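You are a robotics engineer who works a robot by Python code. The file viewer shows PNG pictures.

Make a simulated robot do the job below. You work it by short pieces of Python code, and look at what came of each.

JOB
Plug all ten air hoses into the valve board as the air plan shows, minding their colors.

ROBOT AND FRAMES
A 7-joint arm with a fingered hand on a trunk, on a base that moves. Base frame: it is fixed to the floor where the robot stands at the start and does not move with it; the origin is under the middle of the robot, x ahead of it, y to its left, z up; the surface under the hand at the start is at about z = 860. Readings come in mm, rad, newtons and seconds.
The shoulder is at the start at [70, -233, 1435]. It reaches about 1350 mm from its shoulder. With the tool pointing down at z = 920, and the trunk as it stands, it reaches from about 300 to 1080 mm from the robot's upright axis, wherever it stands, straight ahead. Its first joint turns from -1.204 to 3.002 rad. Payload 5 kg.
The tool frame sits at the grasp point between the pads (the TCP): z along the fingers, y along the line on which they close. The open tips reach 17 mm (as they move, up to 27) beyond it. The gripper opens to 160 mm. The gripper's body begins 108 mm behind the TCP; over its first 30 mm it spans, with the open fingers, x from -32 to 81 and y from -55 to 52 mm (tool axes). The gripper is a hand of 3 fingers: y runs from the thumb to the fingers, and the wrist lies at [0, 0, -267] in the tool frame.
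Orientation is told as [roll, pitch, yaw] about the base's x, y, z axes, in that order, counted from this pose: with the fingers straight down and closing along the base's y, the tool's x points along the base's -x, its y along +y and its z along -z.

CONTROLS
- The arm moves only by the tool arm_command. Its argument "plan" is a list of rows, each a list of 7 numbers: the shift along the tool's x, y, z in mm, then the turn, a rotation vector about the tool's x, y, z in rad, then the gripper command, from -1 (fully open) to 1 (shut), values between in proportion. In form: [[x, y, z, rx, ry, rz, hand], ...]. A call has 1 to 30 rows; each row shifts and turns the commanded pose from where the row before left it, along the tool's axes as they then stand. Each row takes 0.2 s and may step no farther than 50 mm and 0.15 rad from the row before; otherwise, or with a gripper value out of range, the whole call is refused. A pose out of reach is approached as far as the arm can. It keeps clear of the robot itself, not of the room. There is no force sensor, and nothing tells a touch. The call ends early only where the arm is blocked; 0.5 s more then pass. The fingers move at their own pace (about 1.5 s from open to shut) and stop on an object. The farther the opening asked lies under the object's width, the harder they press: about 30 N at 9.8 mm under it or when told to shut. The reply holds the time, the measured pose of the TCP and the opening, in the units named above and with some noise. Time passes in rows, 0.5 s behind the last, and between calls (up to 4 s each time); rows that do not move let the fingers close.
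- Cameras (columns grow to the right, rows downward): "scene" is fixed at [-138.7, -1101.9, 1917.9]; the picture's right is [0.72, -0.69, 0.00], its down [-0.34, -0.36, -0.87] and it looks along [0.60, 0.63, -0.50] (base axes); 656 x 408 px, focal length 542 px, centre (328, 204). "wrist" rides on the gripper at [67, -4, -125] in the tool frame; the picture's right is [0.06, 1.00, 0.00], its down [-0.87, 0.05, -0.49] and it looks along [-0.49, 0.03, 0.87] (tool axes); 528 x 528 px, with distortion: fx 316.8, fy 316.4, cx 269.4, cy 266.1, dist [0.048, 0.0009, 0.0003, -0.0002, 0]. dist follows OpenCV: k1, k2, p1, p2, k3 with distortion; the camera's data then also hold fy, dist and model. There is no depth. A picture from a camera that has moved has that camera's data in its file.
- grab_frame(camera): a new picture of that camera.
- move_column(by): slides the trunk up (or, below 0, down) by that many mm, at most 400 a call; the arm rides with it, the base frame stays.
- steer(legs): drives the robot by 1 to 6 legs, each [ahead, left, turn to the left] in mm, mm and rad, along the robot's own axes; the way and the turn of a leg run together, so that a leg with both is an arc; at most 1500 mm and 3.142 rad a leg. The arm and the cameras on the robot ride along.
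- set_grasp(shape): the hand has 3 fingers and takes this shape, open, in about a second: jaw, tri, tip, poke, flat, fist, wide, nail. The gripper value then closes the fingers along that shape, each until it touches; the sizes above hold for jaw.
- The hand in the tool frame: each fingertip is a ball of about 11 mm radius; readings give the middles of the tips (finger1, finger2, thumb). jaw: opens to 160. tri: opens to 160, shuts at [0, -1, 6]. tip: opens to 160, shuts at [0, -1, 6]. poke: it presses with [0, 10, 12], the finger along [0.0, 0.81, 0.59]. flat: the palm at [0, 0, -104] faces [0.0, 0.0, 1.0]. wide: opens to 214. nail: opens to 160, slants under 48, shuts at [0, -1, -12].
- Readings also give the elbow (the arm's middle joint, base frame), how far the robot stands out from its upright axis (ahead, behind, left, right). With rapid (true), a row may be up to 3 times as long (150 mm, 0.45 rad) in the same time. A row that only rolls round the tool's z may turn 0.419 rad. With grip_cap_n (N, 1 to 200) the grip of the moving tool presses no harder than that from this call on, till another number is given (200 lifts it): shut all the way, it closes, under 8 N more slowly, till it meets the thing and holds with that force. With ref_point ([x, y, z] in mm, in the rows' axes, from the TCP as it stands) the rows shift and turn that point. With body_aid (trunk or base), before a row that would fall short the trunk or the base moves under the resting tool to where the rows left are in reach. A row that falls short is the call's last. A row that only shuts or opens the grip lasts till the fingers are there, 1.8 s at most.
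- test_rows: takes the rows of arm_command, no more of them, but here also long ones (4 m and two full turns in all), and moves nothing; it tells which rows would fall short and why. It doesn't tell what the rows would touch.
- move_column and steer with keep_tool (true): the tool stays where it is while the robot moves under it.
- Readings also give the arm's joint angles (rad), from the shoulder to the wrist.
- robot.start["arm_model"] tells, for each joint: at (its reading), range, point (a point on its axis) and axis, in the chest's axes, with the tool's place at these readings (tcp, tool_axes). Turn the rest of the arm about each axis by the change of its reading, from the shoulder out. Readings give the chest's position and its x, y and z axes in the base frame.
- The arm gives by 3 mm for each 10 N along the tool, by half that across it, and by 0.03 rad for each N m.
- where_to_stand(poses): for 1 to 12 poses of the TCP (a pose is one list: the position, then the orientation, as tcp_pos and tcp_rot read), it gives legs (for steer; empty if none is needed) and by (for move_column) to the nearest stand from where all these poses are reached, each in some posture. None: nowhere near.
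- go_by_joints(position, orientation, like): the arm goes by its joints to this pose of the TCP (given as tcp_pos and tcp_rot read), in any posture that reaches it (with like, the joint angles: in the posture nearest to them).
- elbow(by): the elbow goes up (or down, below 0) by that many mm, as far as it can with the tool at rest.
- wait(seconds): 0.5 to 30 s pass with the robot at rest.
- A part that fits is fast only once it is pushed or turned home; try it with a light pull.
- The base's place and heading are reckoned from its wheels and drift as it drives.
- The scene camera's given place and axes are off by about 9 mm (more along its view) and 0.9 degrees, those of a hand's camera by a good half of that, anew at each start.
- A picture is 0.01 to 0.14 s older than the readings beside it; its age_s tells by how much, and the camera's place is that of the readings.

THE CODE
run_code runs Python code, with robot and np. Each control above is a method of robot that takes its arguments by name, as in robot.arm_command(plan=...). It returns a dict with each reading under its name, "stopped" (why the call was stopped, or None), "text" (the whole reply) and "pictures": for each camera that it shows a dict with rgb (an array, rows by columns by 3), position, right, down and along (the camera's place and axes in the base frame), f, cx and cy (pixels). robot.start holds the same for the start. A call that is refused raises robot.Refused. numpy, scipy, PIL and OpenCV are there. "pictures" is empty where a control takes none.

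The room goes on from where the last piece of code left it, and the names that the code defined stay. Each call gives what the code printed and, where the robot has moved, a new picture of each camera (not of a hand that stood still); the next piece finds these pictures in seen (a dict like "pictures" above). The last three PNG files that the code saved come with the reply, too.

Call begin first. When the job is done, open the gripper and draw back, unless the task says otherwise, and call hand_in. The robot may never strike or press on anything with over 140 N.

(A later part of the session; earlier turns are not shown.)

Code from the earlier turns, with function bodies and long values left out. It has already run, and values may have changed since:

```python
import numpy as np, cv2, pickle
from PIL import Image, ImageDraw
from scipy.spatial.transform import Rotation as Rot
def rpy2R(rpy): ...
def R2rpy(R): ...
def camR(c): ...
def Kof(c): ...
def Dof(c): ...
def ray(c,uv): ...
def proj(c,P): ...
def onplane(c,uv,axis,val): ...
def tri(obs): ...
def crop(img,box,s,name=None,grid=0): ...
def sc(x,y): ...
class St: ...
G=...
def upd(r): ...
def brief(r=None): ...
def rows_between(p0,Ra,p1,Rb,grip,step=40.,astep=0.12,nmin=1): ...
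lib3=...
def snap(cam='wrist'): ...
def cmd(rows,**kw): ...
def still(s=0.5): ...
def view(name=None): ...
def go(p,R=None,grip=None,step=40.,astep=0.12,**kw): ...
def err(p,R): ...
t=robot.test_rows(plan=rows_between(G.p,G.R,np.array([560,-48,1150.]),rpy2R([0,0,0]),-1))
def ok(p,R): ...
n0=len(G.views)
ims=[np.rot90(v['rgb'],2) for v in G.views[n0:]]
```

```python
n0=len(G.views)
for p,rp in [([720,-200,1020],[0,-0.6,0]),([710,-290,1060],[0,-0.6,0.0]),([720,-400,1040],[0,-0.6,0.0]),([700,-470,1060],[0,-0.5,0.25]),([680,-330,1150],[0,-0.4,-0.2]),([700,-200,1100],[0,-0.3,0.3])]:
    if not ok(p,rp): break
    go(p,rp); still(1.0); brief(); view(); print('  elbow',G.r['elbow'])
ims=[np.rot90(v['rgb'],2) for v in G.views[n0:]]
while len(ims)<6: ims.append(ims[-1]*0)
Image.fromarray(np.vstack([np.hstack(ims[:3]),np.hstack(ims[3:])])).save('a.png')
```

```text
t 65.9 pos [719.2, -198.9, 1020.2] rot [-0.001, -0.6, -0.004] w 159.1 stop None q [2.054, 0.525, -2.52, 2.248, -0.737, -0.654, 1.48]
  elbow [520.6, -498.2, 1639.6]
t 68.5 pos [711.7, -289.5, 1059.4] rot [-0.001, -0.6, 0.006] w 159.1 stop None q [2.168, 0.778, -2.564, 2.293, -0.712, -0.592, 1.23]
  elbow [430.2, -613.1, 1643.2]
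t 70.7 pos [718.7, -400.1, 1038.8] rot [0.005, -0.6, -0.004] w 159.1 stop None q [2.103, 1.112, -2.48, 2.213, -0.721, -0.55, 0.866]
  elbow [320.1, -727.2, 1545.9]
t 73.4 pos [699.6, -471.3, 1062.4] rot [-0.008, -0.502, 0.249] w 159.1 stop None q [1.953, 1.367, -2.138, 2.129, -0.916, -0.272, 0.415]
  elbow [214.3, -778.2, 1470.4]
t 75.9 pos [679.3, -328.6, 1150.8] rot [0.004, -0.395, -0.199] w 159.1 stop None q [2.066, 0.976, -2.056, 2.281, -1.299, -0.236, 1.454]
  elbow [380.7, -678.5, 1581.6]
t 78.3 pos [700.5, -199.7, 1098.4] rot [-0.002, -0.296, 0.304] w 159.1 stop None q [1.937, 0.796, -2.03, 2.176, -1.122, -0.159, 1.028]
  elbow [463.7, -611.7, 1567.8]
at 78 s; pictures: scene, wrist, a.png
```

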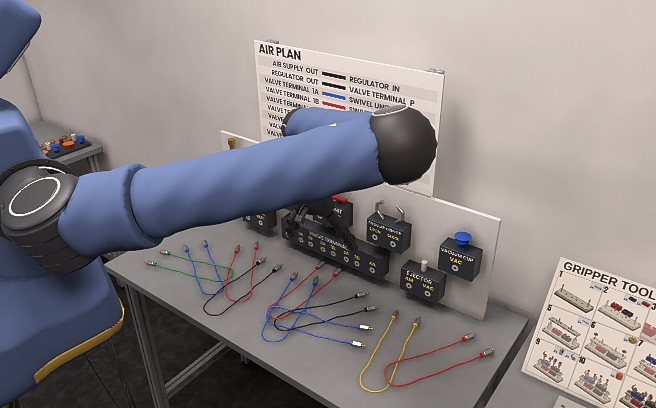

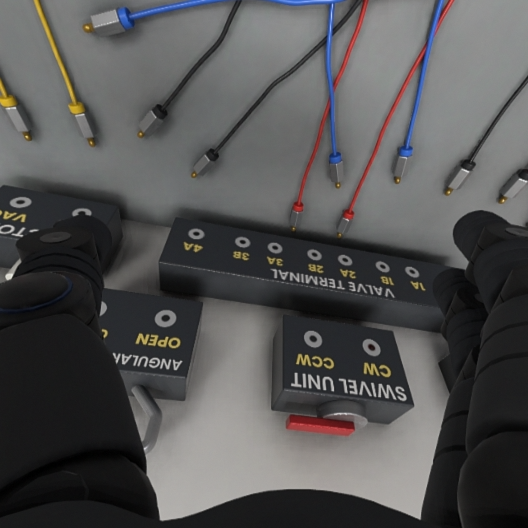

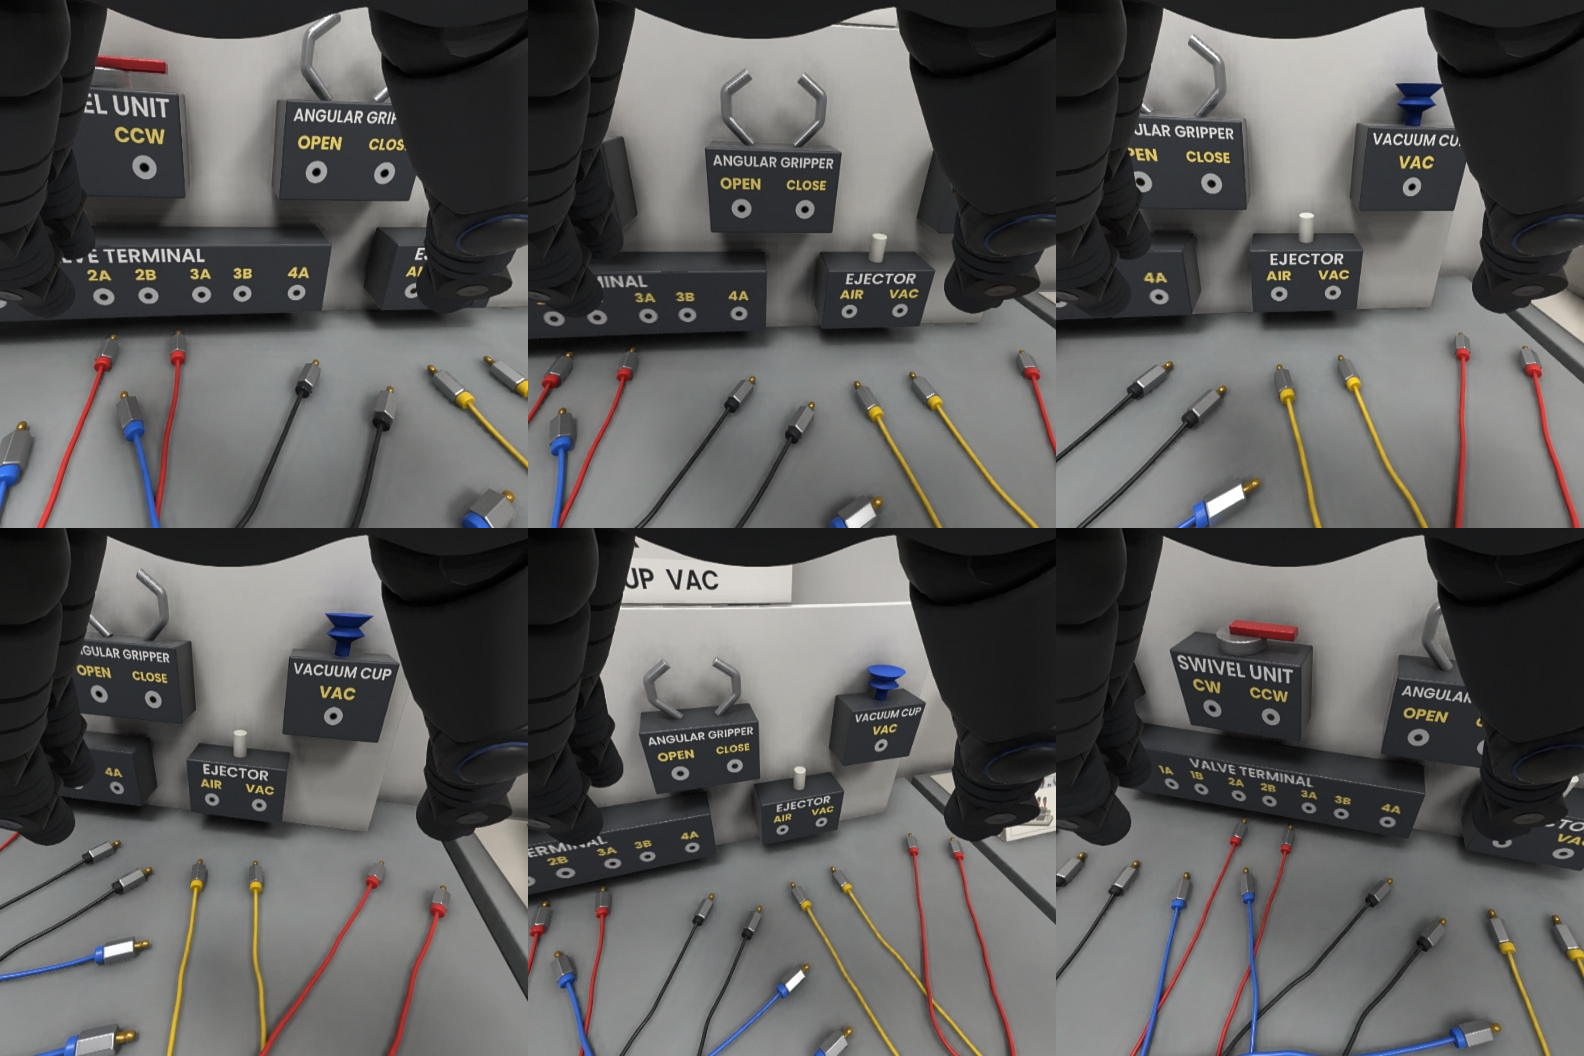

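```python
L={3:dict(PGO=(200,220),PGC=(271,220),RIN=(74,339),ROUT=(141,336),P=(269,332),A1=(322,330),B1=(359,330),A2=(405,329),B2=(443,328),A3=(487,328)),
4:dict(SUP=(132,221),RIN=(221,337),ROUT=(281,336),PGO=(360,224),P=(399,333),A1=(449,332),B1=(485,331)),
5:dict(SUP=(275,250),RIN=(336,359),ROUT=(395,362)),
6:dict(PGO=(294,167),PGC=(360,168),RIN=(143,318),ROUT=(218,310),P=(344,297),A1=(392,292)),
7:dict(PGC=(166,158),CW=(341,166),P=(179,298),A1=(240,297),B1=(282,297),A2=(333,297),B2=(373,296)),
8:dict(CW=(200,162),CCW=(272,164),A1=(114,293),B1=(159,293),A2=(213,292),B2=(255,292),A3=(304,292),B3=(343,292),A4=(396,292),EAIR=(512,292)),
9:dict(CCW=(144,167),AGO=(316,172),AGC=(384,173),A2=(103,296),B2=(148,295),A3=(201,294),B3=(242,293),A4=(296,292)),
10:dict(AGO=(213,208),AGC=(276,209),A3=(120,316),B3=(159,314),A4=(211,313),EAIR=(321,311),EVAC=(372,310)),
11:dict(AGC=(155,183),CUP=(356,187),A4=(103,296),EAIR=(223,294),EVAC=(276,292)),
12:dict(AGO=(99,166),AGC=(153,171),CUP=(333,188),A4=(117,259),EAIR=(212,271),EVAC=(259,277))}
PN=['SUP','RIN','ROUT','PGO','PGC','P','A1','B1','A2','B2','A3','B3','A4','CW','CCW','AGO','AGC','EAIR','EVAC','CUP']
PORT={}
for n in PN:
    obs=[(G.views[i],527.-np.array(L[i][n])) for i in L if n in L[i]]
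    P_,res=tri(obs); PORT[n]=P_; print(n,P_,np.abs(res).max())
for v in G.views[:6]:
    print(v['R'].T@(v['position']-v['p']), Rot.from_matrix(v['R'].T@camR(v)).as_rotvec())
def rect(c,o,ex,ey,w,h,s=5.):
    xs=(np.arange(int(w*s))+.5)/s-w/2; ys=(np.arange(int(h*s))+.5)/s-h/2
    X,Y=np.meshgrid(xs,ys); Pp=np.array(o)+X.reshape(-1,1)*np.array(ex)+Y.reshape(-1,1)*np.array(ey)
    uv=proj(c,Pp).astype(np.float32).reshape(len(ys),len(xs),2)
    return cv2.remap(c['rgb'],uv[...,0],uv[...,1],cv2.INTER_CUBIC)
ims=[rect(G.views[i],PORT[n],[0,-1,0],[0,0,-1],40,40,8) for i,n in [(8,'CW'),(8,'A2'),(9,'CCW'),(7,'P')]]
Image.fromarray(np.hstack(ims)).save('a.png')
```

```text
SUP [ 784.947  344.077 1035.411] 0.3
RIN [794.05  274.634 916.3  ] 3.2
ROUT [803.028 214.922 915.625] 3.2
PGO [ 809.223  154.24  1036.579] 2.6
PGC [ 817.047   95.357 1037.684] 2.1
P [818.963  91.588 917.853] 1.2
A1 [827.668  37.403 917.626] 1.2
B1 [834.159  -1.781 916.508] 1.2
A2 [841.897 -51.16  916.902] 1.8
B2 [847.791 -91.238 917.045] 1.6
A3 [ 855.582 -139.928  916.347] 2.2
B3 [ 862.174 -179.577  917.125] 1.1
A4 [ 870.445 -234.167  917.009] 1.2
CW [ 842.16   -42.347 1036.717] 0.2
CCW [ 849.571 -101.92  1037.26 ] 0.2
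AGO [ 869.436 -239.772 1036.894] 0.6
AGC [ 880.281 -299.029 1036.452] 1.2
EAIR [ 890.165 -357.764  915.074] 1.1
EVAC [ 898.366 -417.093  915.655] 1.1
CUP [ 903.007 -487.514 1036.404] 0.4
[  66.722   -3.19  -125.543] [-0.411 -0.387  1.471]
[  68.596   -3.942 -124.389] [-0.411 -0.388  1.471]
[  67.638   -5.007 -124.445] [-0.414 -0.388  1.471]
[  67.186   -6.098 -123.805] [-0.412 -0.383  1.472]
[  67.307   -3.442 -125.039] [-0.41  -0.389  1.472]
[  66.652   -3.752 -124.34 ] [-0.413 -0.39   1.473]
at 78 s; pictures: a.png
```

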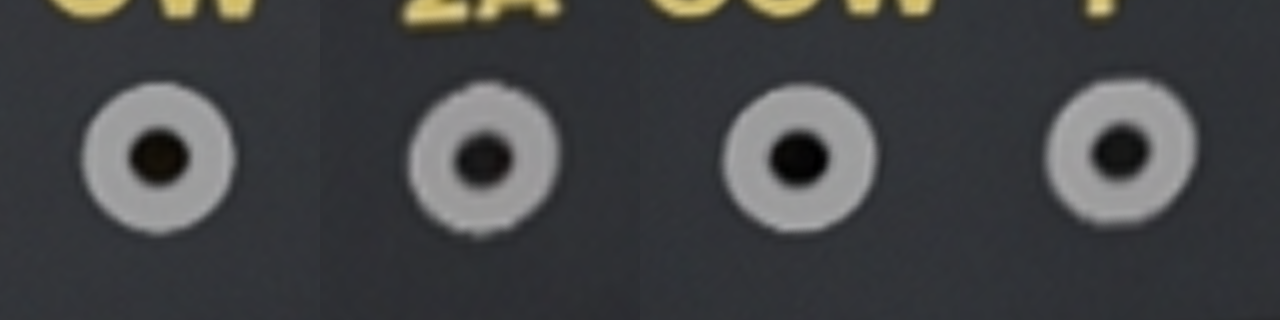

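```python
lib4 = r'''
from scipy.optimize import least_squares
from scipy import ndimage as ndi
def rect(c,o,ex,ey,w,h,s=5.):
    xs=(np.arange(int(w*s))+.5)/s-w/2; ys=(np.arange(int(h*s))+.5)/s-h/2
    X,Y=np.meshgrid(xs,ys); Pp=np.array(o)+X.reshape(-1,1)*np.array(ex)+Y.reshape(-1,1)*np.array(ey)
    uv=proj(c,Pp).astype(np.float32).reshape(len(ys),len(xs),2)
    return cv2.remap(c['rgb'],uv[...,0],uv[...,1],cv2.INTER_CUBIC)
def findring(c,P,yaw,search=7.,dbg=False):
    ex=np.array([np.sin(yaw),-np.cos(yaw),0]); ey=np.array([0,0,-1.])
    if (P-c['position'])@c['along']<30: return None
    uv=proj(c,P)
    if not(8<uv[0]<520 and 8<uv[1]<520): return None
    s=4.; W=2*(search+13)
    im=rect(c,P,ex,ey,W,W,s).astype(np.float32); g=im.min(2)
    yy,xx=np.mgrid[-48:49,-48:49]/s; rr=np.hypot(xx,yy)
    T=(np.clip(9.5-rr+.5,0,1)*np.clip(rr-3.7+.5,0,1)).astype(np.float32)
    m=cv2.matchTemplate(g,T,cv2.TM_CCOEFF_NORMED); j,i=np.unravel_index(m.argmax(),m.shape)
    if m.max()<0.90 or i in(0,m.shape[1]-1) or j in(0,m.shape[0]-1): return None
    di=.5*(m[j,i-1]-m[j,i+1])/(m[j,i-1]-2*m[j,i]+m[j,i+1]); dj=.5*(m[j-1,i]-m[j+1,i])/(m[j-1,i]-2*m[j,i]+m[j+1,i])
    X=(i+di+48+.5)/s-W/2; Y=(j+dj+48+.5)/s-W/2
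    return proj(c,P+X*ex+Y*ey), float(m.max())
def withpose(c,pos,R):
    d=dict(c); d['position']=np.array(pos); d['right']=R[:,0]; d['down']=R[:,1]; d['along']=R[:,2]; return d
'''
open('lib4.py','w').write(lib4); exec(lib4)
OBS=[]
for i,v in enumerate(G.views):
    k=[]
    for n in PN:
        f=findring(v,PORT[n],0.145)
        if f: OBS.append((i,n,f[0])); k.append(n)
    print(i,k)
vi=sorted(set(o[0] for o in OBS))
def unpack(x):
    he=x[:6]; Pp=x[6:66].reshape(20,3); dv=x[66:].reshape(-1,6); return he,Pp,dv
def camfor(v,he,d):
    R=camR(v); pos=v['position']+R@he[:3]+d[:3]
    return withpose(v,pos,Rot.from_rotvec(d[3:]).as_matrix()@R@Rot.from_rotvec(he[3:]).as_matrix())
def res(x):
    he,Pp,dv=unpack(x); out=[]
    cs={i:camfor(G.views[i],he,dv[k]) for k,i in enumerate(vi)}
    for i,n,uv in OBS: out.append((proj(cs[i],Pp[PN.index(n)])-uv)/0.15)
    out.append((dv[:,:3]/0.8).ravel()); out.append((dv[:,3:]/0.002).ravel()); out.append(he[:3]/4); out.append(he[3:]/0.008)
    return np.concatenate(out)
x0=np.r_[np.zeros(6),np.array([PORT[n] for n in PN]).ravel(),np.zeros(6*len(vi))]
sol=least_squares(res,x0,x_scale='jac',max_nfev=20)
he,Pp,dv=unpack(sol.x); print('he',he[:3],he[3:]*1000); print('rms px',np.std(sol.fun[:2*len(OBS)])*.15)
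print(np.c_[vi,dv[:,:3],dv[:,3:]*1000])
cov=np.linalg.inv(sol.jac.T@sol.jac); print(np.sqrt(np.diag(cov))[:9])
a=np.polyfit(Pp[:,1],Pp[:,0],1); yaw=np.arctan(-a[0]); print(yaw)
o=Pp.mean(0)
for n,p in zip(PN,Pp): print(n,p,(p-o)@np.array([np.cos(yaw),np.sin(yaw),0]),(p-o)@np.array([-np.sin(yaw),np.cos(yaw),0]))
```

```text
0 ['PGO', 'PGC', 'CW', 'CCW', 'AGO']
1 ['ROUT', 'PGO', 'PGC', 'P', 'A1', 'B1', 'A2', 'B2', 'A3', 'CW', 'CCW']
2 ['ROUT', 'PGC', 'P', 'A1', 'B1', 'A2', 'B2', 'A3', 'B3', 'A4', 'CW', 'CCW', 'EAIR']
3 ['RIN', 'ROUT', 'PGO', 'PGC', 'P', 'A1', 'B1', 'A2', 'B2', 'A3']
4 ['SUP', 'RIN', 'ROUT', 'PGO', 'P', 'A1', 'B1']
5 ['SUP', 'RIN', 'ROUT']
6 ['RIN', 'ROUT', 'PGO', 'PGC', 'P', 'A1']
7 ['PGC', 'P', 'A1', 'B1', 'A2', 'B2', 'A4', 'CW']
8 ['A1', 'B1', 'A2', 'B2', 'A3', 'B3', 'A4', 'CW', 'CCW', 'EAIR']
9 ['A2', 'B2', 'A3', 'B3', 'A4', 'CCW', 'AGO', 'AGC']
10 ['A2', 'B2', 'A3', 'B3', 'A4', 'AGO', 'AGC', 'EAIR', 'EVAC']
11 ['A4', 'AGC', 'EAIR', 'EVAC', 'CUP']
12 ['A4', 'AGO', 'AGC', 'EAIR', 'EVAC', 'CUP']
13 ['B2', 'A3', 'B3', 'A4', 'AGO', 'AGC', 'EAIR', 'EVAC', 'CUP']
14 ['A1', 'B1', 'A2', 'B2', 'A3', 'B3', 'A4', 'CW', 'CCW', 'AGO', 'EVAC']
he [-2.99   2.255 -5.547] [ 2.37  -7.814 -5.148]
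rms px 0.024879330641179212
[[ 0.    -0.203 -0.185  0.253 -0.322  0.226 -0.838]
 [ 1.     0.35  -1.103 -0.002 -0.865 -1.295 -0.727]
 [ 2.    -0.099  0.776  0.062  0.923  0.464  0.295]
 [ 3.    -0.106  1.094  0.891  0.102 -1.526 -0.247]
 [ 4.     0.194  0.186  0.125  0.588 -0.41   0.044]
 [ 5.    -0.376 -0.491  0.115 -0.514  0.625 -0.975]
 [ 6.    -0.009 -0.006 -1.066  0.077  1.313  1.021]
 [ 7.    -0.025 -0.485 -0.241 -1.101  0.528  0.061]
 [ 8.     0.817  0.122 -0.012 -0.733 -0.621 -0.167]
 [ 9.    -0.526 -0.118 -0.045 -0.003  0.747 -0.485]
 [10.    -0.246 -0.299 -0.075 -0.238  0.516 -0.262]
 [11.    -0.281  0.789 -0.136  0.787  0.281  1.19 ]
 [12.    -0.191  0.507  0.138 -0.153 -0.496  1.573]
 [13.     0.009 -0.669  0.444  0.328 -0.48  -0.85 ]
 [14.     0.692 -0.118 -0.452 -0.295  0.007  0.312]]
[1.806 1.484 1.432 0.003 0.001 0.001 1.794 1.878 1.397]
0.15112030053554382
SUP [ 777.246  337.687 1040.81 ] -0.682157812031649 419.7396585631117
RIN [788.695 268.662 920.664] 0.24495507599149513 349.77842852732306
ROUT [797.798 209.373 920.55 ] 0.31875564917870874 289.794747012777
PGO [ 806.344  150.1   1040.601] -0.15587046182767794 229.91031478563667
PGC [ 815.381   90.782 1040.551] -0.15244927998187252 169.9078199276462
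P [816.44   85.865 920.657] 0.15438722505134328 164.8879832054234
A1 [824.704  31.53  920.633] 0.14502249709770218 109.927686146361
B1 [830.768  -7.976 920.582] 0.1923954571066332 69.95870085306244
A2 [838.27  -57.403 920.603] 0.16741472758397405 19.966396432941178
B2 [844.358 -96.922 920.499] 0.23714995374545286 -20.019464337760983
A3 [ 851.838 -146.305  920.547] 0.19716695142948687 -69.96586624147521
B3 [ 857.744 -185.816  920.59 ] 0.08772618569139641 -109.91529896426854
A4 [ 865.995 -240.186  920.584] 0.05882808144627405 -164.90812253005438
CW [ 836.415  -47.477 1040.513] -0.17235696483429086 30.058527265820285
CCW [ 845.503 -106.848 1040.502] -0.12532503649597557 -30.00403341580457
AGO [ 866.495 -245.138 1040.447] -0.19180342544289078 -169.87905192599467
AGC [ 875.61  -304.476 1040.4  ] -0.11338394978724718 -229.9130536121597
EAIR [ 884.746 -363.657  920.406] 0.008602876381168873 -289.79418460610884
EVAC [ 893.804 -422.926  920.385] 0.0406110130922648 -349.7514803421201
CUP [ 904.049 -492.201 1040.322] -0.25966876339313977 -419.77970674435585
at 78 s; pictures: none, as the robot has not moved
```

```python
G.he=he.copy(); G.yaw=yaw
G.n=np.array([np.cos(yaw),np.sin(yaw),0]); G.u=np.array([-np.sin(yaw),np.cos(yaw),0]); Z=np.array([0,0,1.])
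UU=dict(zip(PN,[420,350,290,230,170,165,110,70,20,-20,-70,-110,-165,30,-30,-170,-230,-290,-350,-420]))
HH={n:(120. if p[2]>1000 else 0.) for n,p in zip(PN,Pp)}
G.O=np.mean([p-UU[n]*G.u-HH[n]*Z for n,p in zip(PN,Pp)],0); print(G.O)
PORT={n:G.O+UU[n]*G.u+HH[n]*Z for n in PN}
def cal(v):
    R=camR(v); return withpose(v,v['position']+R@G.he[:3],R@Rot.from_rotvec(G.he[3:]).as_matrix())
n0=len(G.views)
for p,rp in [([690,-450,1080],[0,0.4,0.0]),([680,-260,1080],[0,0.4,0.0]),([620,-90,1080],[0,0.4,0]),([600,100,1080],[0,0.4,0]),([560,270,1080],[0,0.4,0.0]),([540,380,1080],[0,0.4,0.0])]:
    if not ok(p,rp): break
    go(p,rp); still(0.7); brief(); view(); print('  elbow',G.r['elbow'])
ims=[np.rot90(v['rgb'],2) for v in G.views[n0:]]
while len(ims)<6: ims.append(np.zeros((528,528,3),np.uint8))
Image.fromarray(np.vstack([np.hstack(ims[:3]),np.hstack(ims[3:])])).save('a.png')
```

```text
[841.11  -77.167 920.542]
t 80.8 pos [690.2, -450.4, 1079.3] rot [0.006, 0.396, -0.001] w 159.1 stop None q [2.018, 0.778, -2.358, 1.621, -1.417, 0.552, 0.656]
  elbow [459.7, -610.6, 1593.2]
t 82.9 pos [679.7, -259.9, 1079.4] rot [-0.004, 0.398, -0.002] w 159.1 stop None q [1.976, 0.595, -2.243, 1.758, -1.299, 0.592, 1.023]
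  elbow [524.5, -524.5, 1603.4]
t 85.7 pos [618.8, -89.5, 1082.0] rot [-0.001, 0.405, 0.001] w 159.1 stop None q [1.908, 0.438, -2.08, 1.88, -1.22, 0.576, 1.37]
  elbow [568.5, -442.9, 1589.4]
t 88.0 pos [600.6, 99.9, 1077.7] rot [0.0, 0.401, 0.003] w 159.1 stop None q [1.836, 0.164, -1.958, 1.754, -1.189, 0.59, 1.573]
  elbow [615.4, -290.7, 1567.8]
t 90.7 pos [559.7, 271.1, 1080.5] rot [0.002, 0.396, -0.004] w 159.1 stop None q [1.796, -0.098, -1.876, 1.581, -1.185, 0.609, 1.707]
  elbow [615.1, -142.5, 1549.0]
t 93.2 pos [541.0, 378.4, 1079.9] rot [-0.003, 0.402, -0.004] w 159.1 stop None q [1.782, -0.29, -1.868, 1.377, -1.203, 0.66, 1.707]
  elbow [588.3, -37.6, 1537.7]
at 93 s; pictures: scene, wrist, a.png
```

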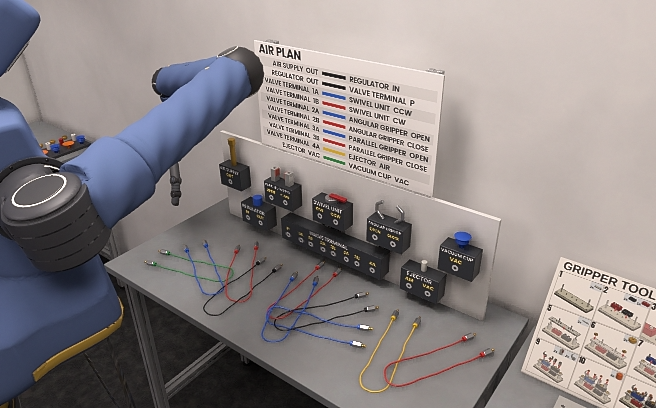

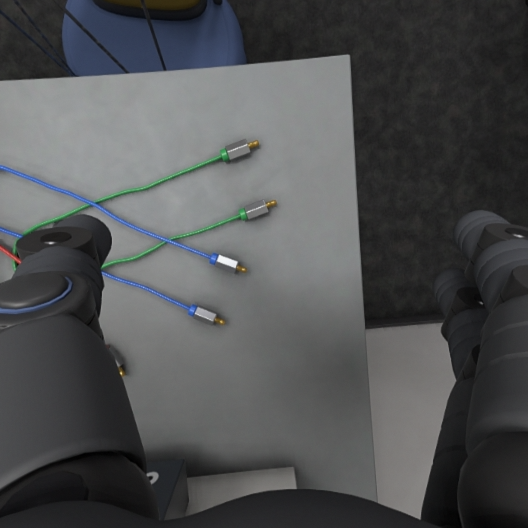

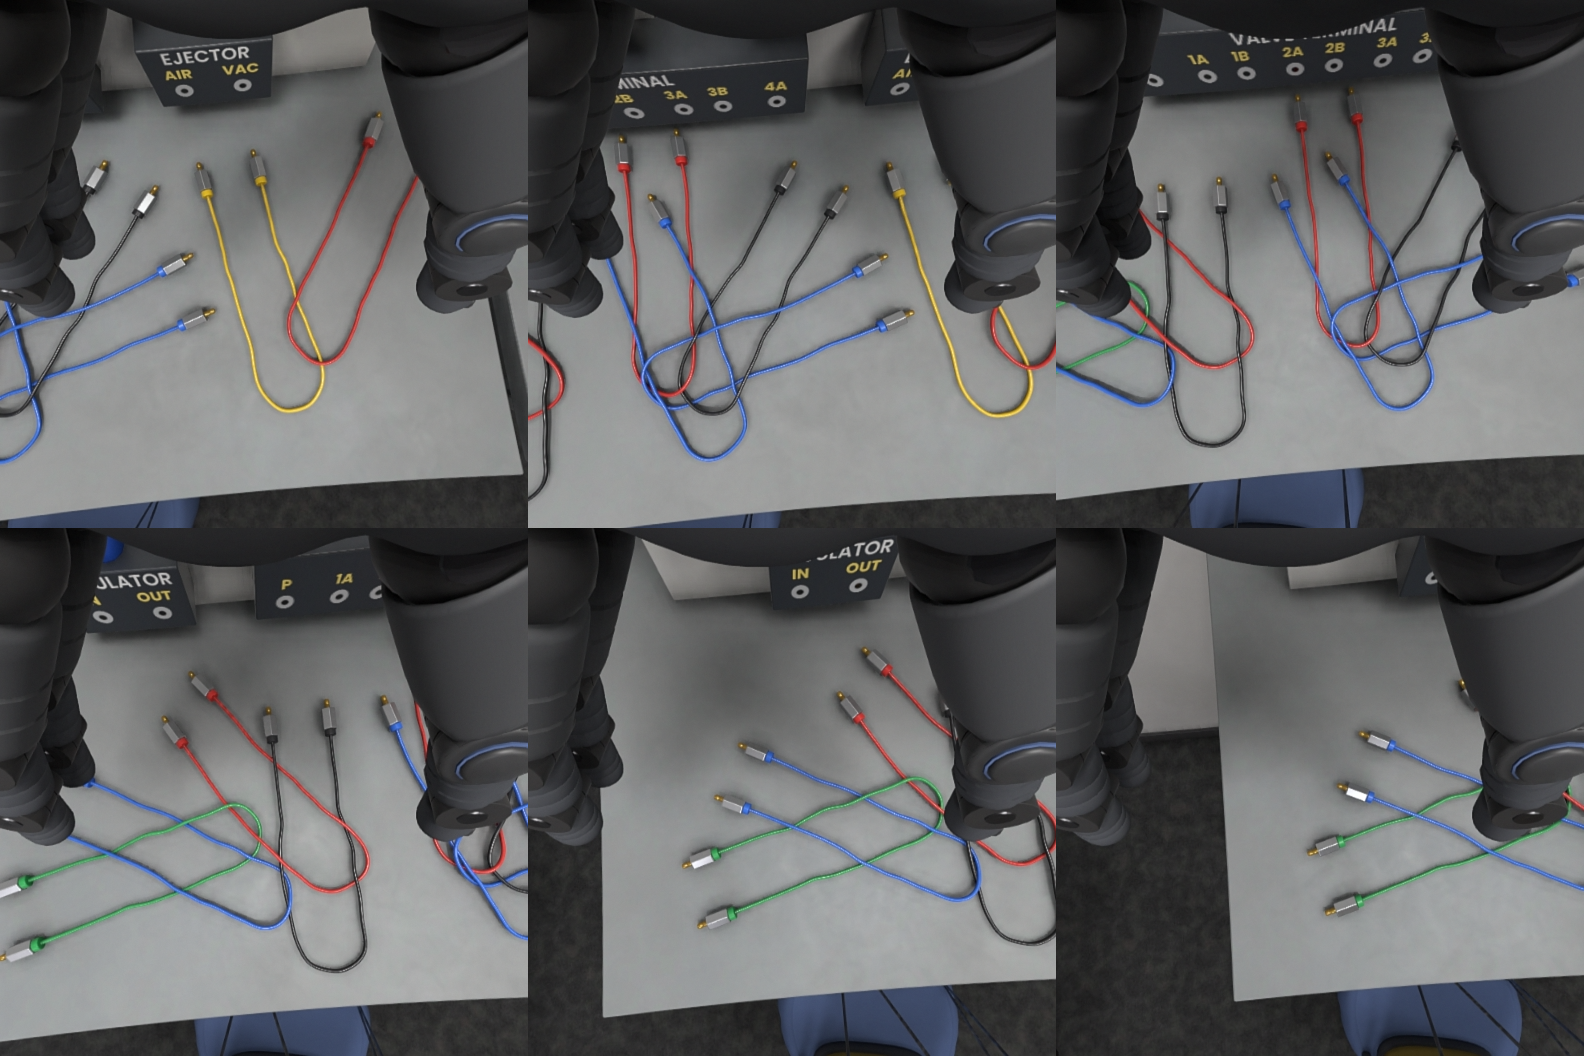

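```python
def ortho(c,cx,cy,w,h,s,z=863.):
    return rect(c,[cx,cy,z],[0,-1,0],[-1,0,0],w,h,s)
# mask of the open fingers in the wrist picture
def handmask():
    m=np.ones((528,528),np.uint8)
    cv2.fillPoly(m,[np.array([[0,210],[115,205],[118,300],[165,480],[430,480],[428,265],[450,200],[528,200],[528,528],[0,528]])],0)
    return m
def mosaic(vs,cx=640,cy=-80,w=1200,h=560,s=1.3,z=863.):
    best=None
    for v in vs:
        c=cal(v); im=ortho(c,cx,cy,w,h,s,z)
        yy,xx=np.mgrid[:528,:528]; wt=(handmask()*(400-np.hypot(xx-264,yy-230))).astype(np.float32)
        c2=dict(c); c2['rgb']=wt; W=ortho(c2,cx,cy,w,h,s,z)
        if best is None: best=W; out=im*(W>1)[...,None]
        else:
            k=W>best; out[k]=im[k]; best=np.maximum(best,W)
    im=Image.fromarray(out.astype(np.uint8)); d=ImageDraw.Draw(im)
    for y in range(-700,600,100):
        X=(cy+w/2-y)*s; d.line([X,0,X,10],fill=(255,255,0)); d.text((X+2,10),str(y),fill=(255,255,0))
    for x in range(300,1000,100):
        Y=(cx+h/2-x)*s; d.line([0,Y,10,Y],fill=(255,255,0)); d.text((12,Y-5),str(x),fill=(255,255,0))
    return im
mosaic(G.views[15:21]).save('a.png')
crop(seen['scene']['rgb'],(250,35,450,200),6,'b.png')
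a=ortho(cal(G.views[17]),570,-90,240,240,3.2); b=ortho(cal(G.views[18]),520,160,240,240,3.2)
Image.fromarray(np.hstack([b,a])).save('c.png')
```

```text
at 93 s; pictures: a.png, b.png, c.png
```

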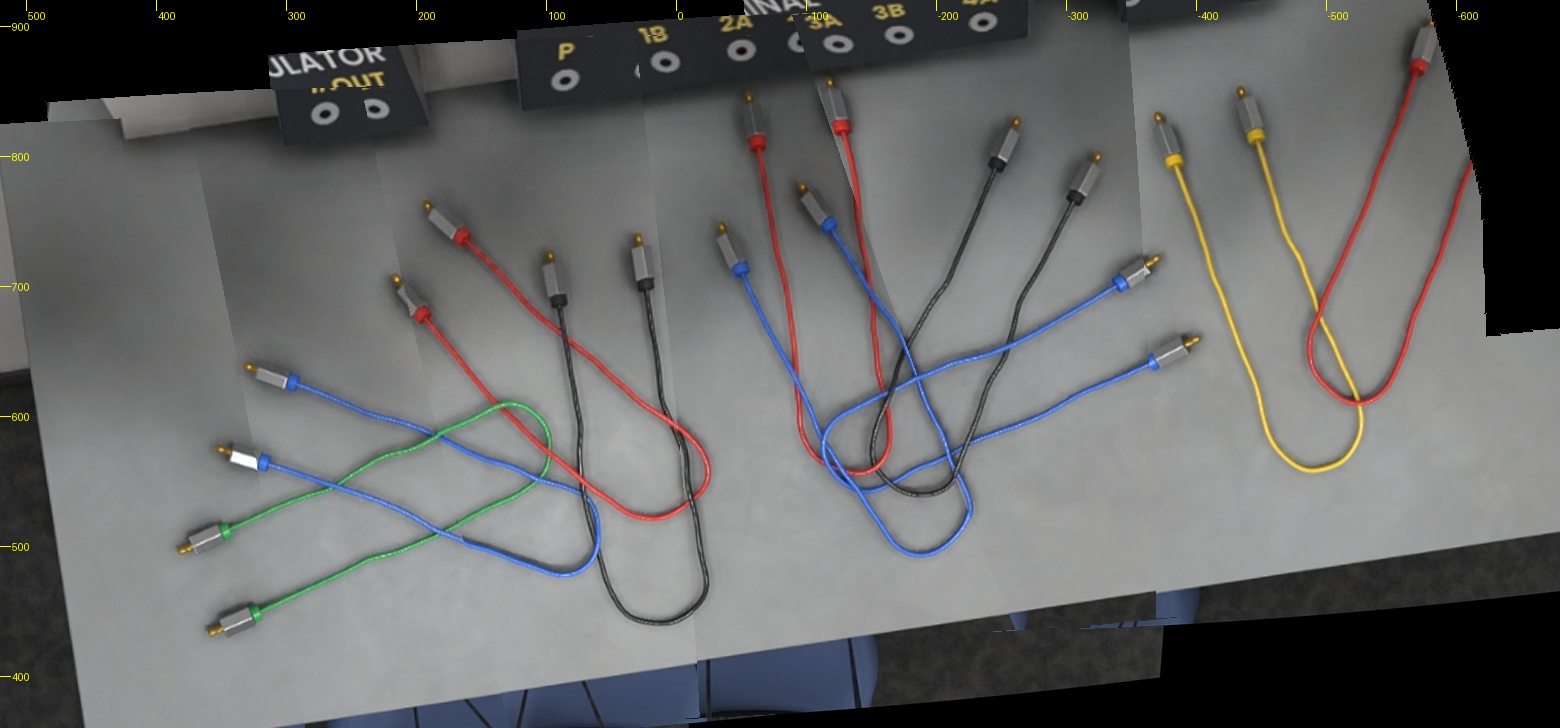

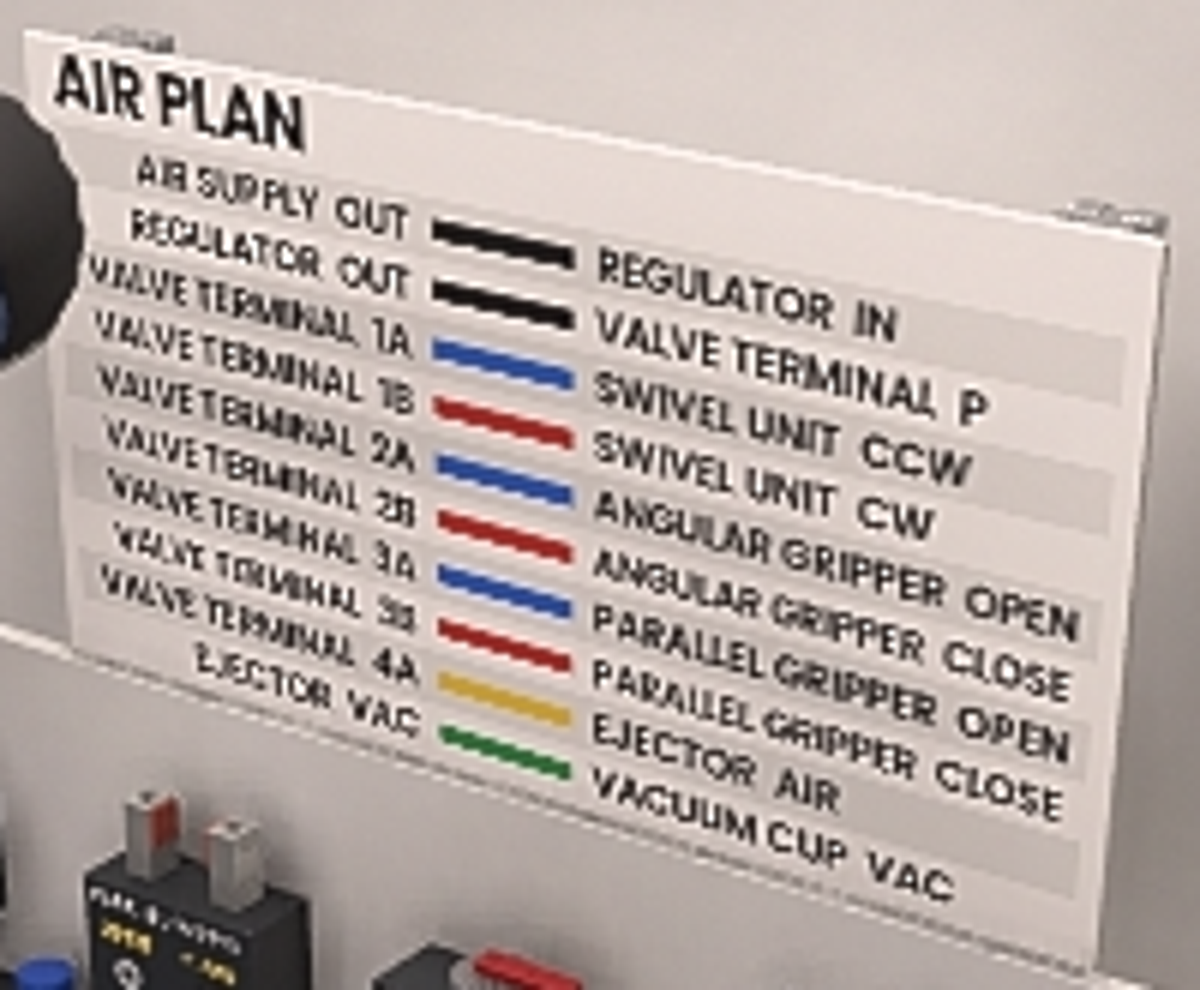

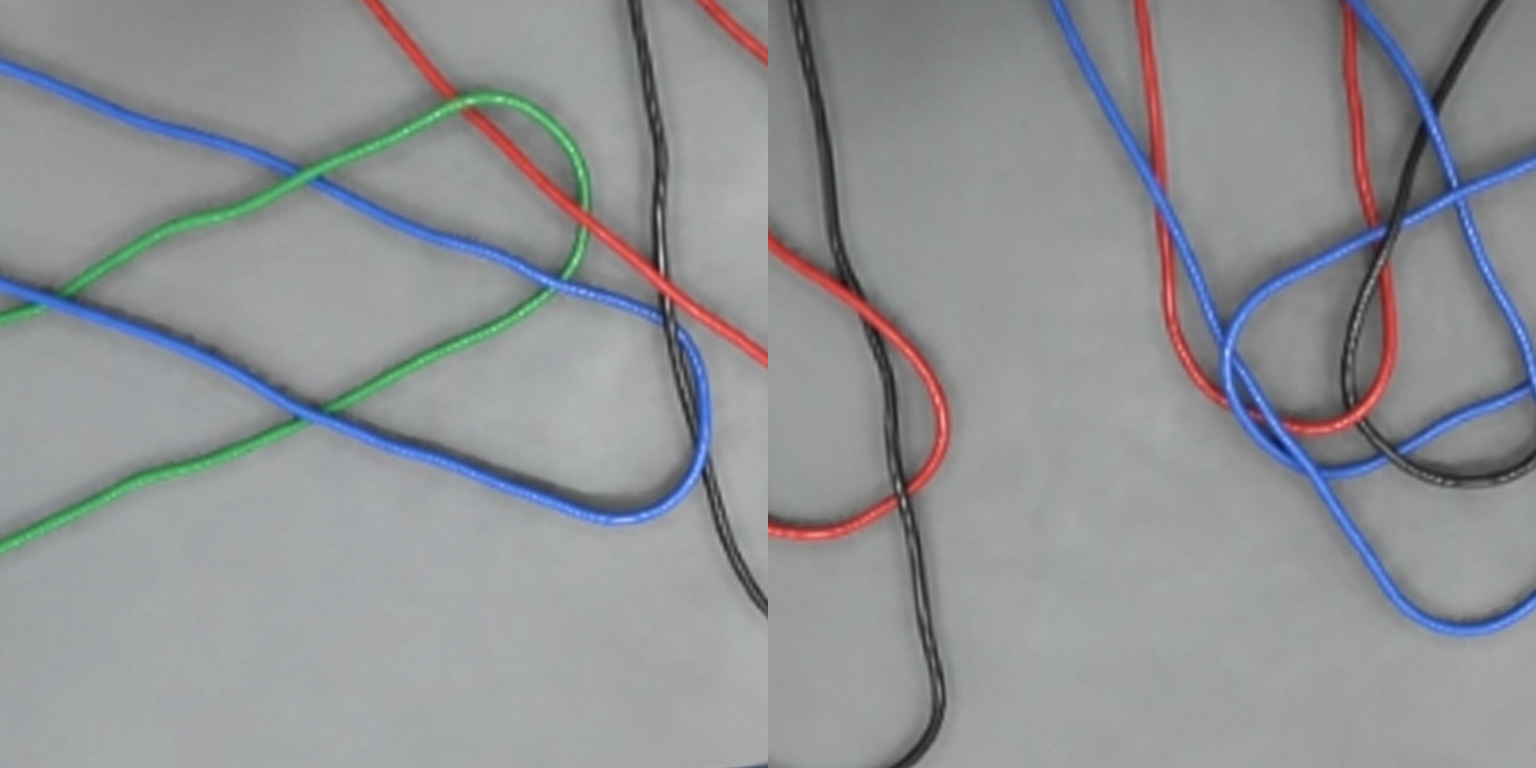

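```python
n0=len(G.views)
for p,rp in [([600,320,930],[0,0.3,0.0]),([640,320,920],[0,-0.2,0.0]),([640,330,925],[0,-0.1,0.8])]:
    if not ok(p,rp): break
    go(p,rp); still(0.7); brief(); view(); print('  elbow',G.r['elbow'])
ims=[np.rot90(v['rgb'],2) for v in G.views[n0:]]
Image.fromarray(np.hstack(ims)).save('a.png')
d=np.array([15,40,0.]); d/=np.linalg.norm(d); e=np.cross(d,Z)
ims=[rect(cal(v),[631,313,867],d,e,70,36,14) for v in G.views[n0:]]
Image.fromarray(np.vstack(ims)).save('b.png')
```

```text
t 95.4 pos [601.3, 321.2, 930.9] rot [-0.002, 0.3, 0.005] w 159.1 stop None q [1.656, -0.248, -2.042, 1.356, -1.091, 0.478, 1.625]
  elbow [605.0, -61.4, 1463.9]
t 97.7 pos [639.0, 318.4, 919.2] rot [0.002, -0.199, -0.003] w 159.1 stop None q [1.71, -0.272, -2.068, 1.564, -1.089, -0.058, 1.841]
  elbow [598.7, -51.8, 1487.0]
t 100.3 pos [639.7, 330.7, 925.4] rot [-0.003, -0.104, 0.798] w 159.1 stop None q [1.737, -0.244, -2.093, 1.539, -0.958, 0.086, 1.0]
  elbow [602.4, -64.7, 1498.4]
at 100 s; pictures: scene, wrist, a.png, b.png
```

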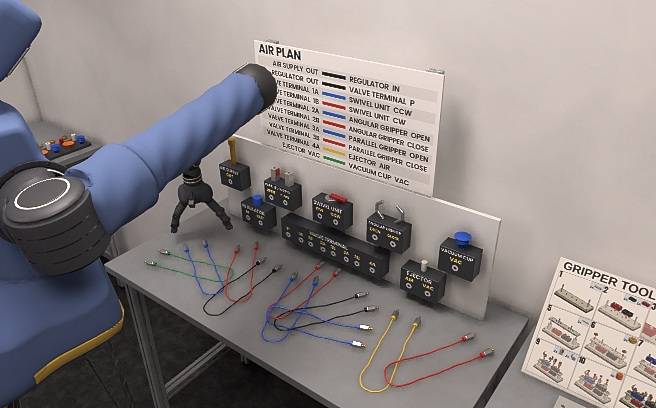

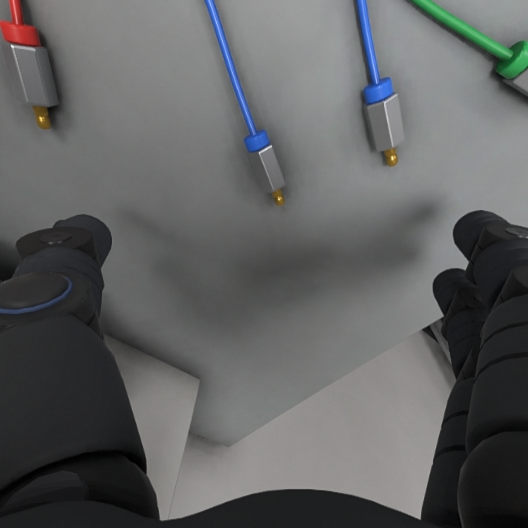

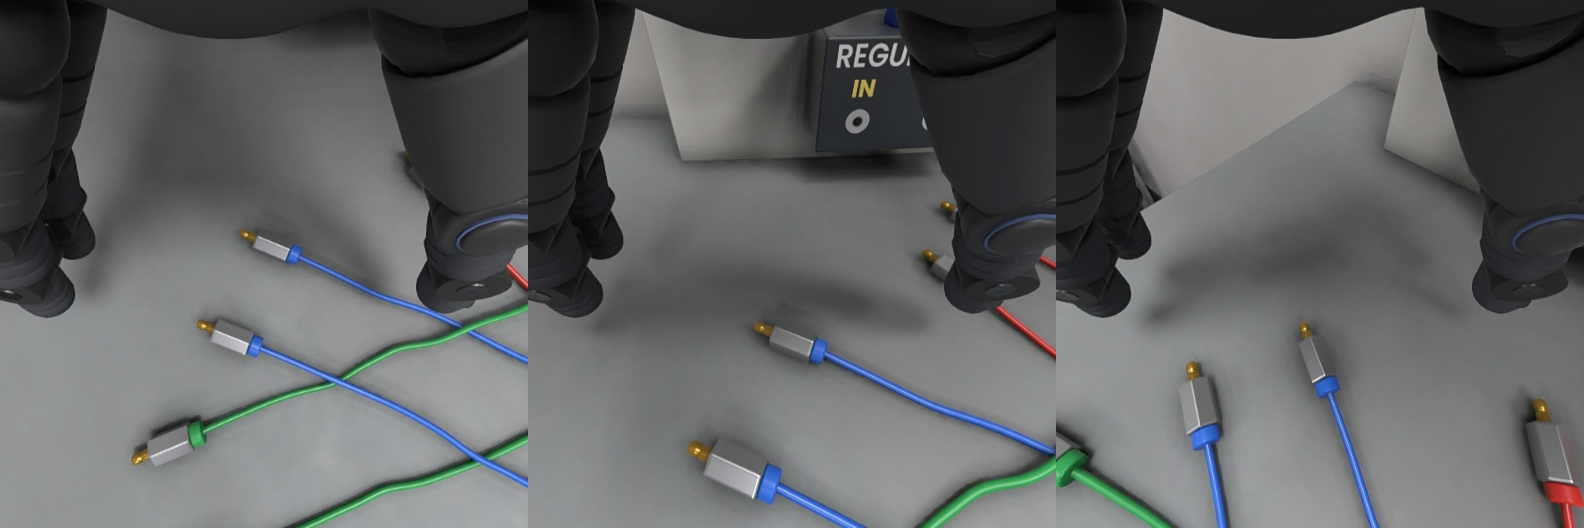

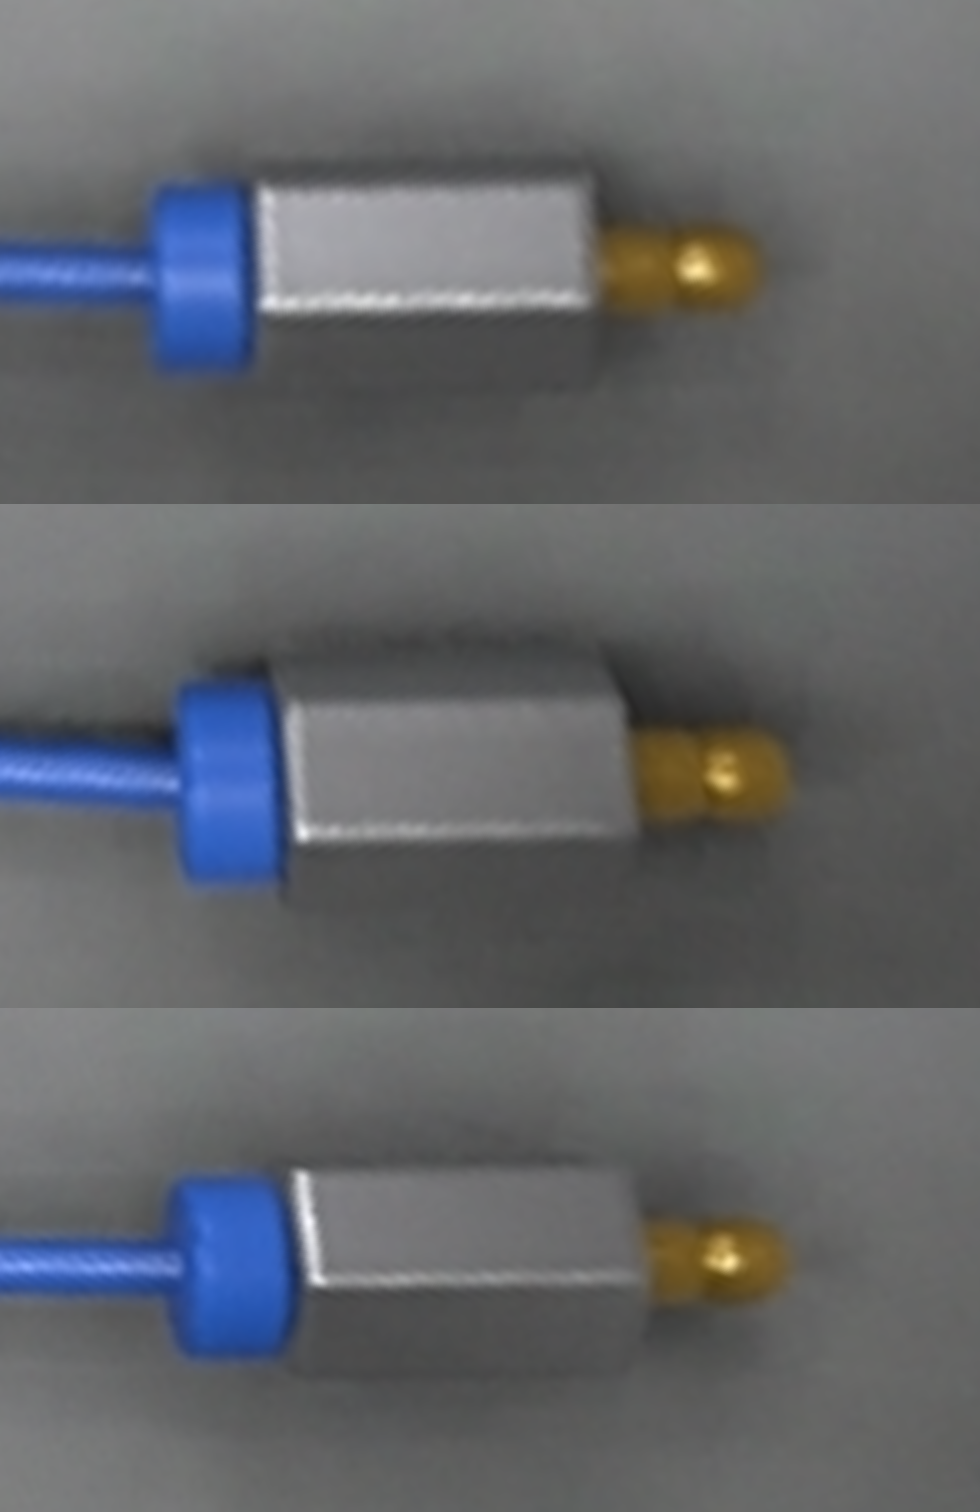

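```python
lib5 = r'''
def cal(v):
    R=camR(v); return withpose(v,v['position']+R@G.he[:3],R@Rot.from_rotvec(G.he[3:]).as_matrix())
def rings(v):
    c=cal(v); out={}
    for n in PN:
        f=findring(c,PORT[n],G.yaw)
        if f: out[n]=f[0]
    return out
def pnp(v,rs=None):
    c=cal(v); rs=rings(v) if rs is None else rs
    if not rs: return c,0,0
    Pw=np.array([PORT[n] for n in rs]); U=np.array(list(rs.values())); R=camR(c)
    def mk(x): return withpose(c,c['position']+x[:3],Rot.from_rotvec(x[3:]*1e-3).as_matrix()@R)
    f=lambda x: np.r_[(proj(mk(x),Pw)-U).ravel()/0.06,x[:3]/0.7,x[3:]/1.2]
    s=least_squares(f,np.zeros(6),loss='soft_l1',f_scale=2.)
    return mk(s.x),len(rs),s.x
def integ(p,R,rows):
    p=p.copy(); R=R.copy()
    for r in rows:
        p=p+R@np.array(r[:3]); R=R@Rot.from_rotvec(r[3:6]).as_matrix()
    return p,R
'''
open('lib5.py','w').write(lib5); exec(lib5)
go([620,250,1050],[0,-0.3,0.2]); still(); 
pc,Rc=G.p.copy(),G.R.copy()
n0=len(G.views)
for p,rp in [([700,50,1040],[0,-0.4,0]),([700,50,1040],[0.5,-0.4,0]),([700,50,1040],[-0.5,-0.4,0]),([700,0,1040],[0,-0.4,0.7]),([700,0,1040],[0,-0.4,-0.6]),([720,-60,1040],[0,0.1,0.1]),([720,-60,1020],[0,-0.9,0.1]),([740,-60,1000],[0,-0.3,0.15]),([740,-60,1000],[0.4,-0.3,0.8]),([740,-60,1000],[-0.4,-0.3,-0.5]),([740,-60,1000],[0,-0.3,0.15])]:
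    if not ok(p,rp): continue
    rows=rows_between(pc,Rc,np.array(p,float),rpy2R(rp),-1); pc,Rc=integ(pc,Rc,rows)
    cmd(rows); e1=err(pc,Rc); still(0.7); e2=err(pc,Rc); v=view()
    c,k,x=pnp(v)
    print(e1[0].round(1),(e1[1]*1e3).round(0),e2[0].round(1),(e2[1]*1e3).round(0),k,np.round(x,1),G.r['joint angles'])
```

```text
[ 0.6 -0.3  0.1] [ 4. -3.  1.] [0.6 0.2 0. ] [ 4. -3.  1.] 9 [ 0.3  0.4  0.5 -0.1  1.8  1.2] [1.904, 0.194, -2.079, 2.047, -1.131, -0.291, 1.805]
[ 0.4  0.1 -0.2] [ 7. -1.  2.] [ 1.4 -0.2 -0.1] [5. 0. 1.] 7 [-0.3 -0.4  0.9  0.2 -0.   1.8] [1.749, 0.581, -2.035, 2.138, -0.625, -0.377, 1.279]
[ 2.5 -0.2  0.5] [ 1. -3.  0.] [ 2.7 -0.2  0.5] [ 1. -3.  0.] 13 [ 1.2 -0.3  1.1  0.5  1.8  1.1] [2.005, -0.229, -2.271, 1.808, -1.332, 0.082, 1.986]
[ 2.1 -0.5 -1.1] [3. 1. 2.] [ 1.9 -0.1 -0.9] [3. 0. 3.] 9 [ 0.8 -1.3  0.9 -1.1 -0.  -0.8] [1.943, 0.445, -2.189, 2.122, -0.77, -0.25, 0.867]
[ 0.4  0.  -1.1] [ 6. -1.  6.] [ 0.9  0.  -0.9] [ 9. -0.  3.] 13 [-0.5 -1.  -0.1  0.2  0.8  1.3] [1.923, 0.126, -2.115, 1.986, -1.29, -0.14, 2.405]
[ 2.  -0.4 -0.4] [ 3. -1. -2.] [ 1.2 -0.6 -0.9] [ 4.  0. -0.] 9 [ 0.5 -1.1  0.3 -0.8  1.9  1.1] [1.929, 0.354, -2.154, 1.813, -1.089, 0.312, 1.309]
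[-0.5 -0.  -0.5] [ 1. -1. -3.] [-0.5  0.2  0. ] [ 4. -1. -1.] 10 [-0.1 -0.3  1.   0.5  0.2  0.5] [1.766, 0.37, -2.211, 2.255, -1.178, -1.093, 1.778]
[ 1.6  0.5 -0.7] [ 6.  1. -1.] [ 1.7  0.6 -0.7] [ 6.  1. -1.] 7 [-0.4  0.3  0.3 -0.5  2.9  1.7] [1.813, 0.45, -2.087, 1.997, -1.051, -0.262, 1.337]
[ 0.3 -0.   0.6] [ 6. -0.  1.] [0.3 0.2 1. ] [ 6. -1.  4.] 9 [ 1.3 -0.7 -0.9 -2.   1.9  2.5] [1.758, 0.644, -2.079, 1.815, -0.738, 0.318, 0.361]
[0.6 0.4 0.8] [3. 1. 7.] [0.7 0.2 0.8] [3. 2. 5.] 9 [ 0.1 -0.   1.5  0.7  1.6  0.7] [1.906, -0.005, -2.307, 1.679, -1.321, 0.215, 2.101]
[-0.3  0.4 -0.3] [ 8. -1.  3.] [-0.1  0.3 -0.1] [ 6. -3.  3.] 7 [ 0.4 -1.   1.2  0.2  0.7  1.8] [1.892, 0.403, -2.197, 2.002, -0.956, -0.225, 1.374]
at 135 s; pictures: scene, wrist
```

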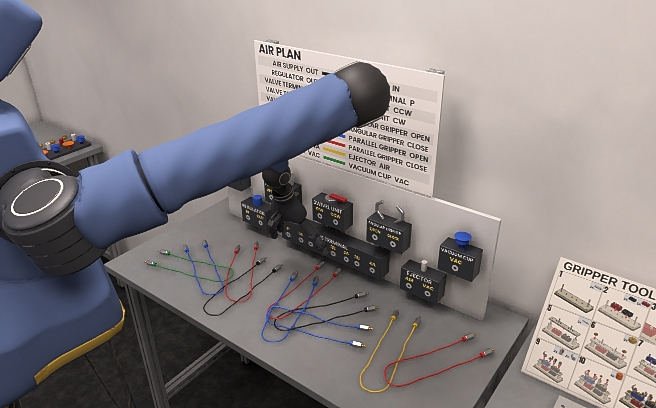

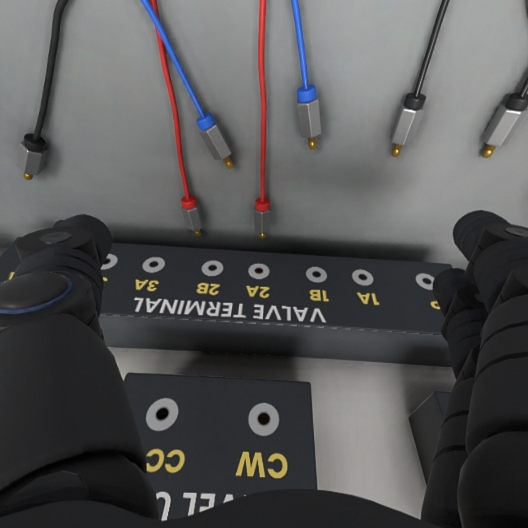

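```python
G.pc=pc-np.array([0.95,0.05,-0.2]); G.Rc=Rot.from_rotvec([-0.0046,0.0005,-0.002]).as_matrix()@Rc
OBS=[]
for i,v in enumerate(G.views):
    for n,uv in rings(v).items(): OBS.append((i,n,uv))
vi=sorted(set(o[0] for o in OBS if sum(1 for q in OBS if q[0]==o[0])>=3)); OBS=[o for o in OBS if o[0] in vi]
byv={i:([o[1] for o in OBS if o[0]==i],np.array([o[2] for o in OBS if o[0]==i])) for i in vi}
def board(b):
    Rb=Rot.from_rotvec(b[3:6]).as_matrix()
    return {n:b[:3]+Rb@np.array([0,UU[n],HH[n]]) for n in PN}
def res(x):
    he=x[:6]; B=board(x[6:12]); dv=x[12:].reshape(-1,6); out=[]
    for k,i in enumerate(vi):
        c=camfor(G.views[i],he,dv[k]); out.append((proj(c,np.array([B[n] for n in byv[i][0]]))-byv[i][1]).ravel()/0.06)
    out.append((dv[:,:3]/0.5).ravel()); out.append((dv[:,3:]/0.001).ravel()); out.append(he[:3]/5); out.append(he[3:]/0.01)
    return np.concatenate(out)
x0=np.r_[G.he,G.O,0,0,G.yaw,np.zeros(6*len(vi))]
sol=least_squares(res,x0,x_scale='jac',max_nfev=20,loss='soft_l1',f_scale=2)
print(sol.x[:3],sol.x[3:6]*1e3,sol.x[6:9],sol.x[9:12]*1e3,np.std(sol.fun[:2*len(OBS)])*.06)
dv=sol.x[12:].reshape(-1,6); print(dv.std(0)*[1,1,1,1e3,1e3,1e3])
cov=np.linalg.inv(sol.jac.T@sol.jac); print(np.sqrt(np.diag(cov))[:12]*[1,1,1,1e3,1e3,1e3,1,1,1,1e3,1e3,1e3])
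# nominal camera in the tool
T=np.array([v['R'].T@(v['position']-v['p']) for v in G.views]); RR=Rot.from_matrix(np.array([v['R'].T@camR(v) for v in G.views])).mean()
print(T.mean(0),T.std(0),RR.as_matrix())
```

```text
[-3.66  2.27 -6.13] [ 3.768 -7.23  -5.713] [840.614 -77.531 920.246] [  0.078  -0.728 150.957] 0.031878661438802816
[0.459 0.669 0.559 0.558 0.648 0.729]
[0.342 0.314 0.271 0.585 0.434 0.443 0.288 0.342 0.311 0.394 0.6   0.434]
[  67.14    -3.965 -125.004] [0.795 0.883 0.875] [[ 0.063 -0.869 -0.491]
 [ 0.998  0.055  0.031]
 [ 0.    -0.492  0.871]]
at 135 s; pictures: none, as the robot has not moved
```

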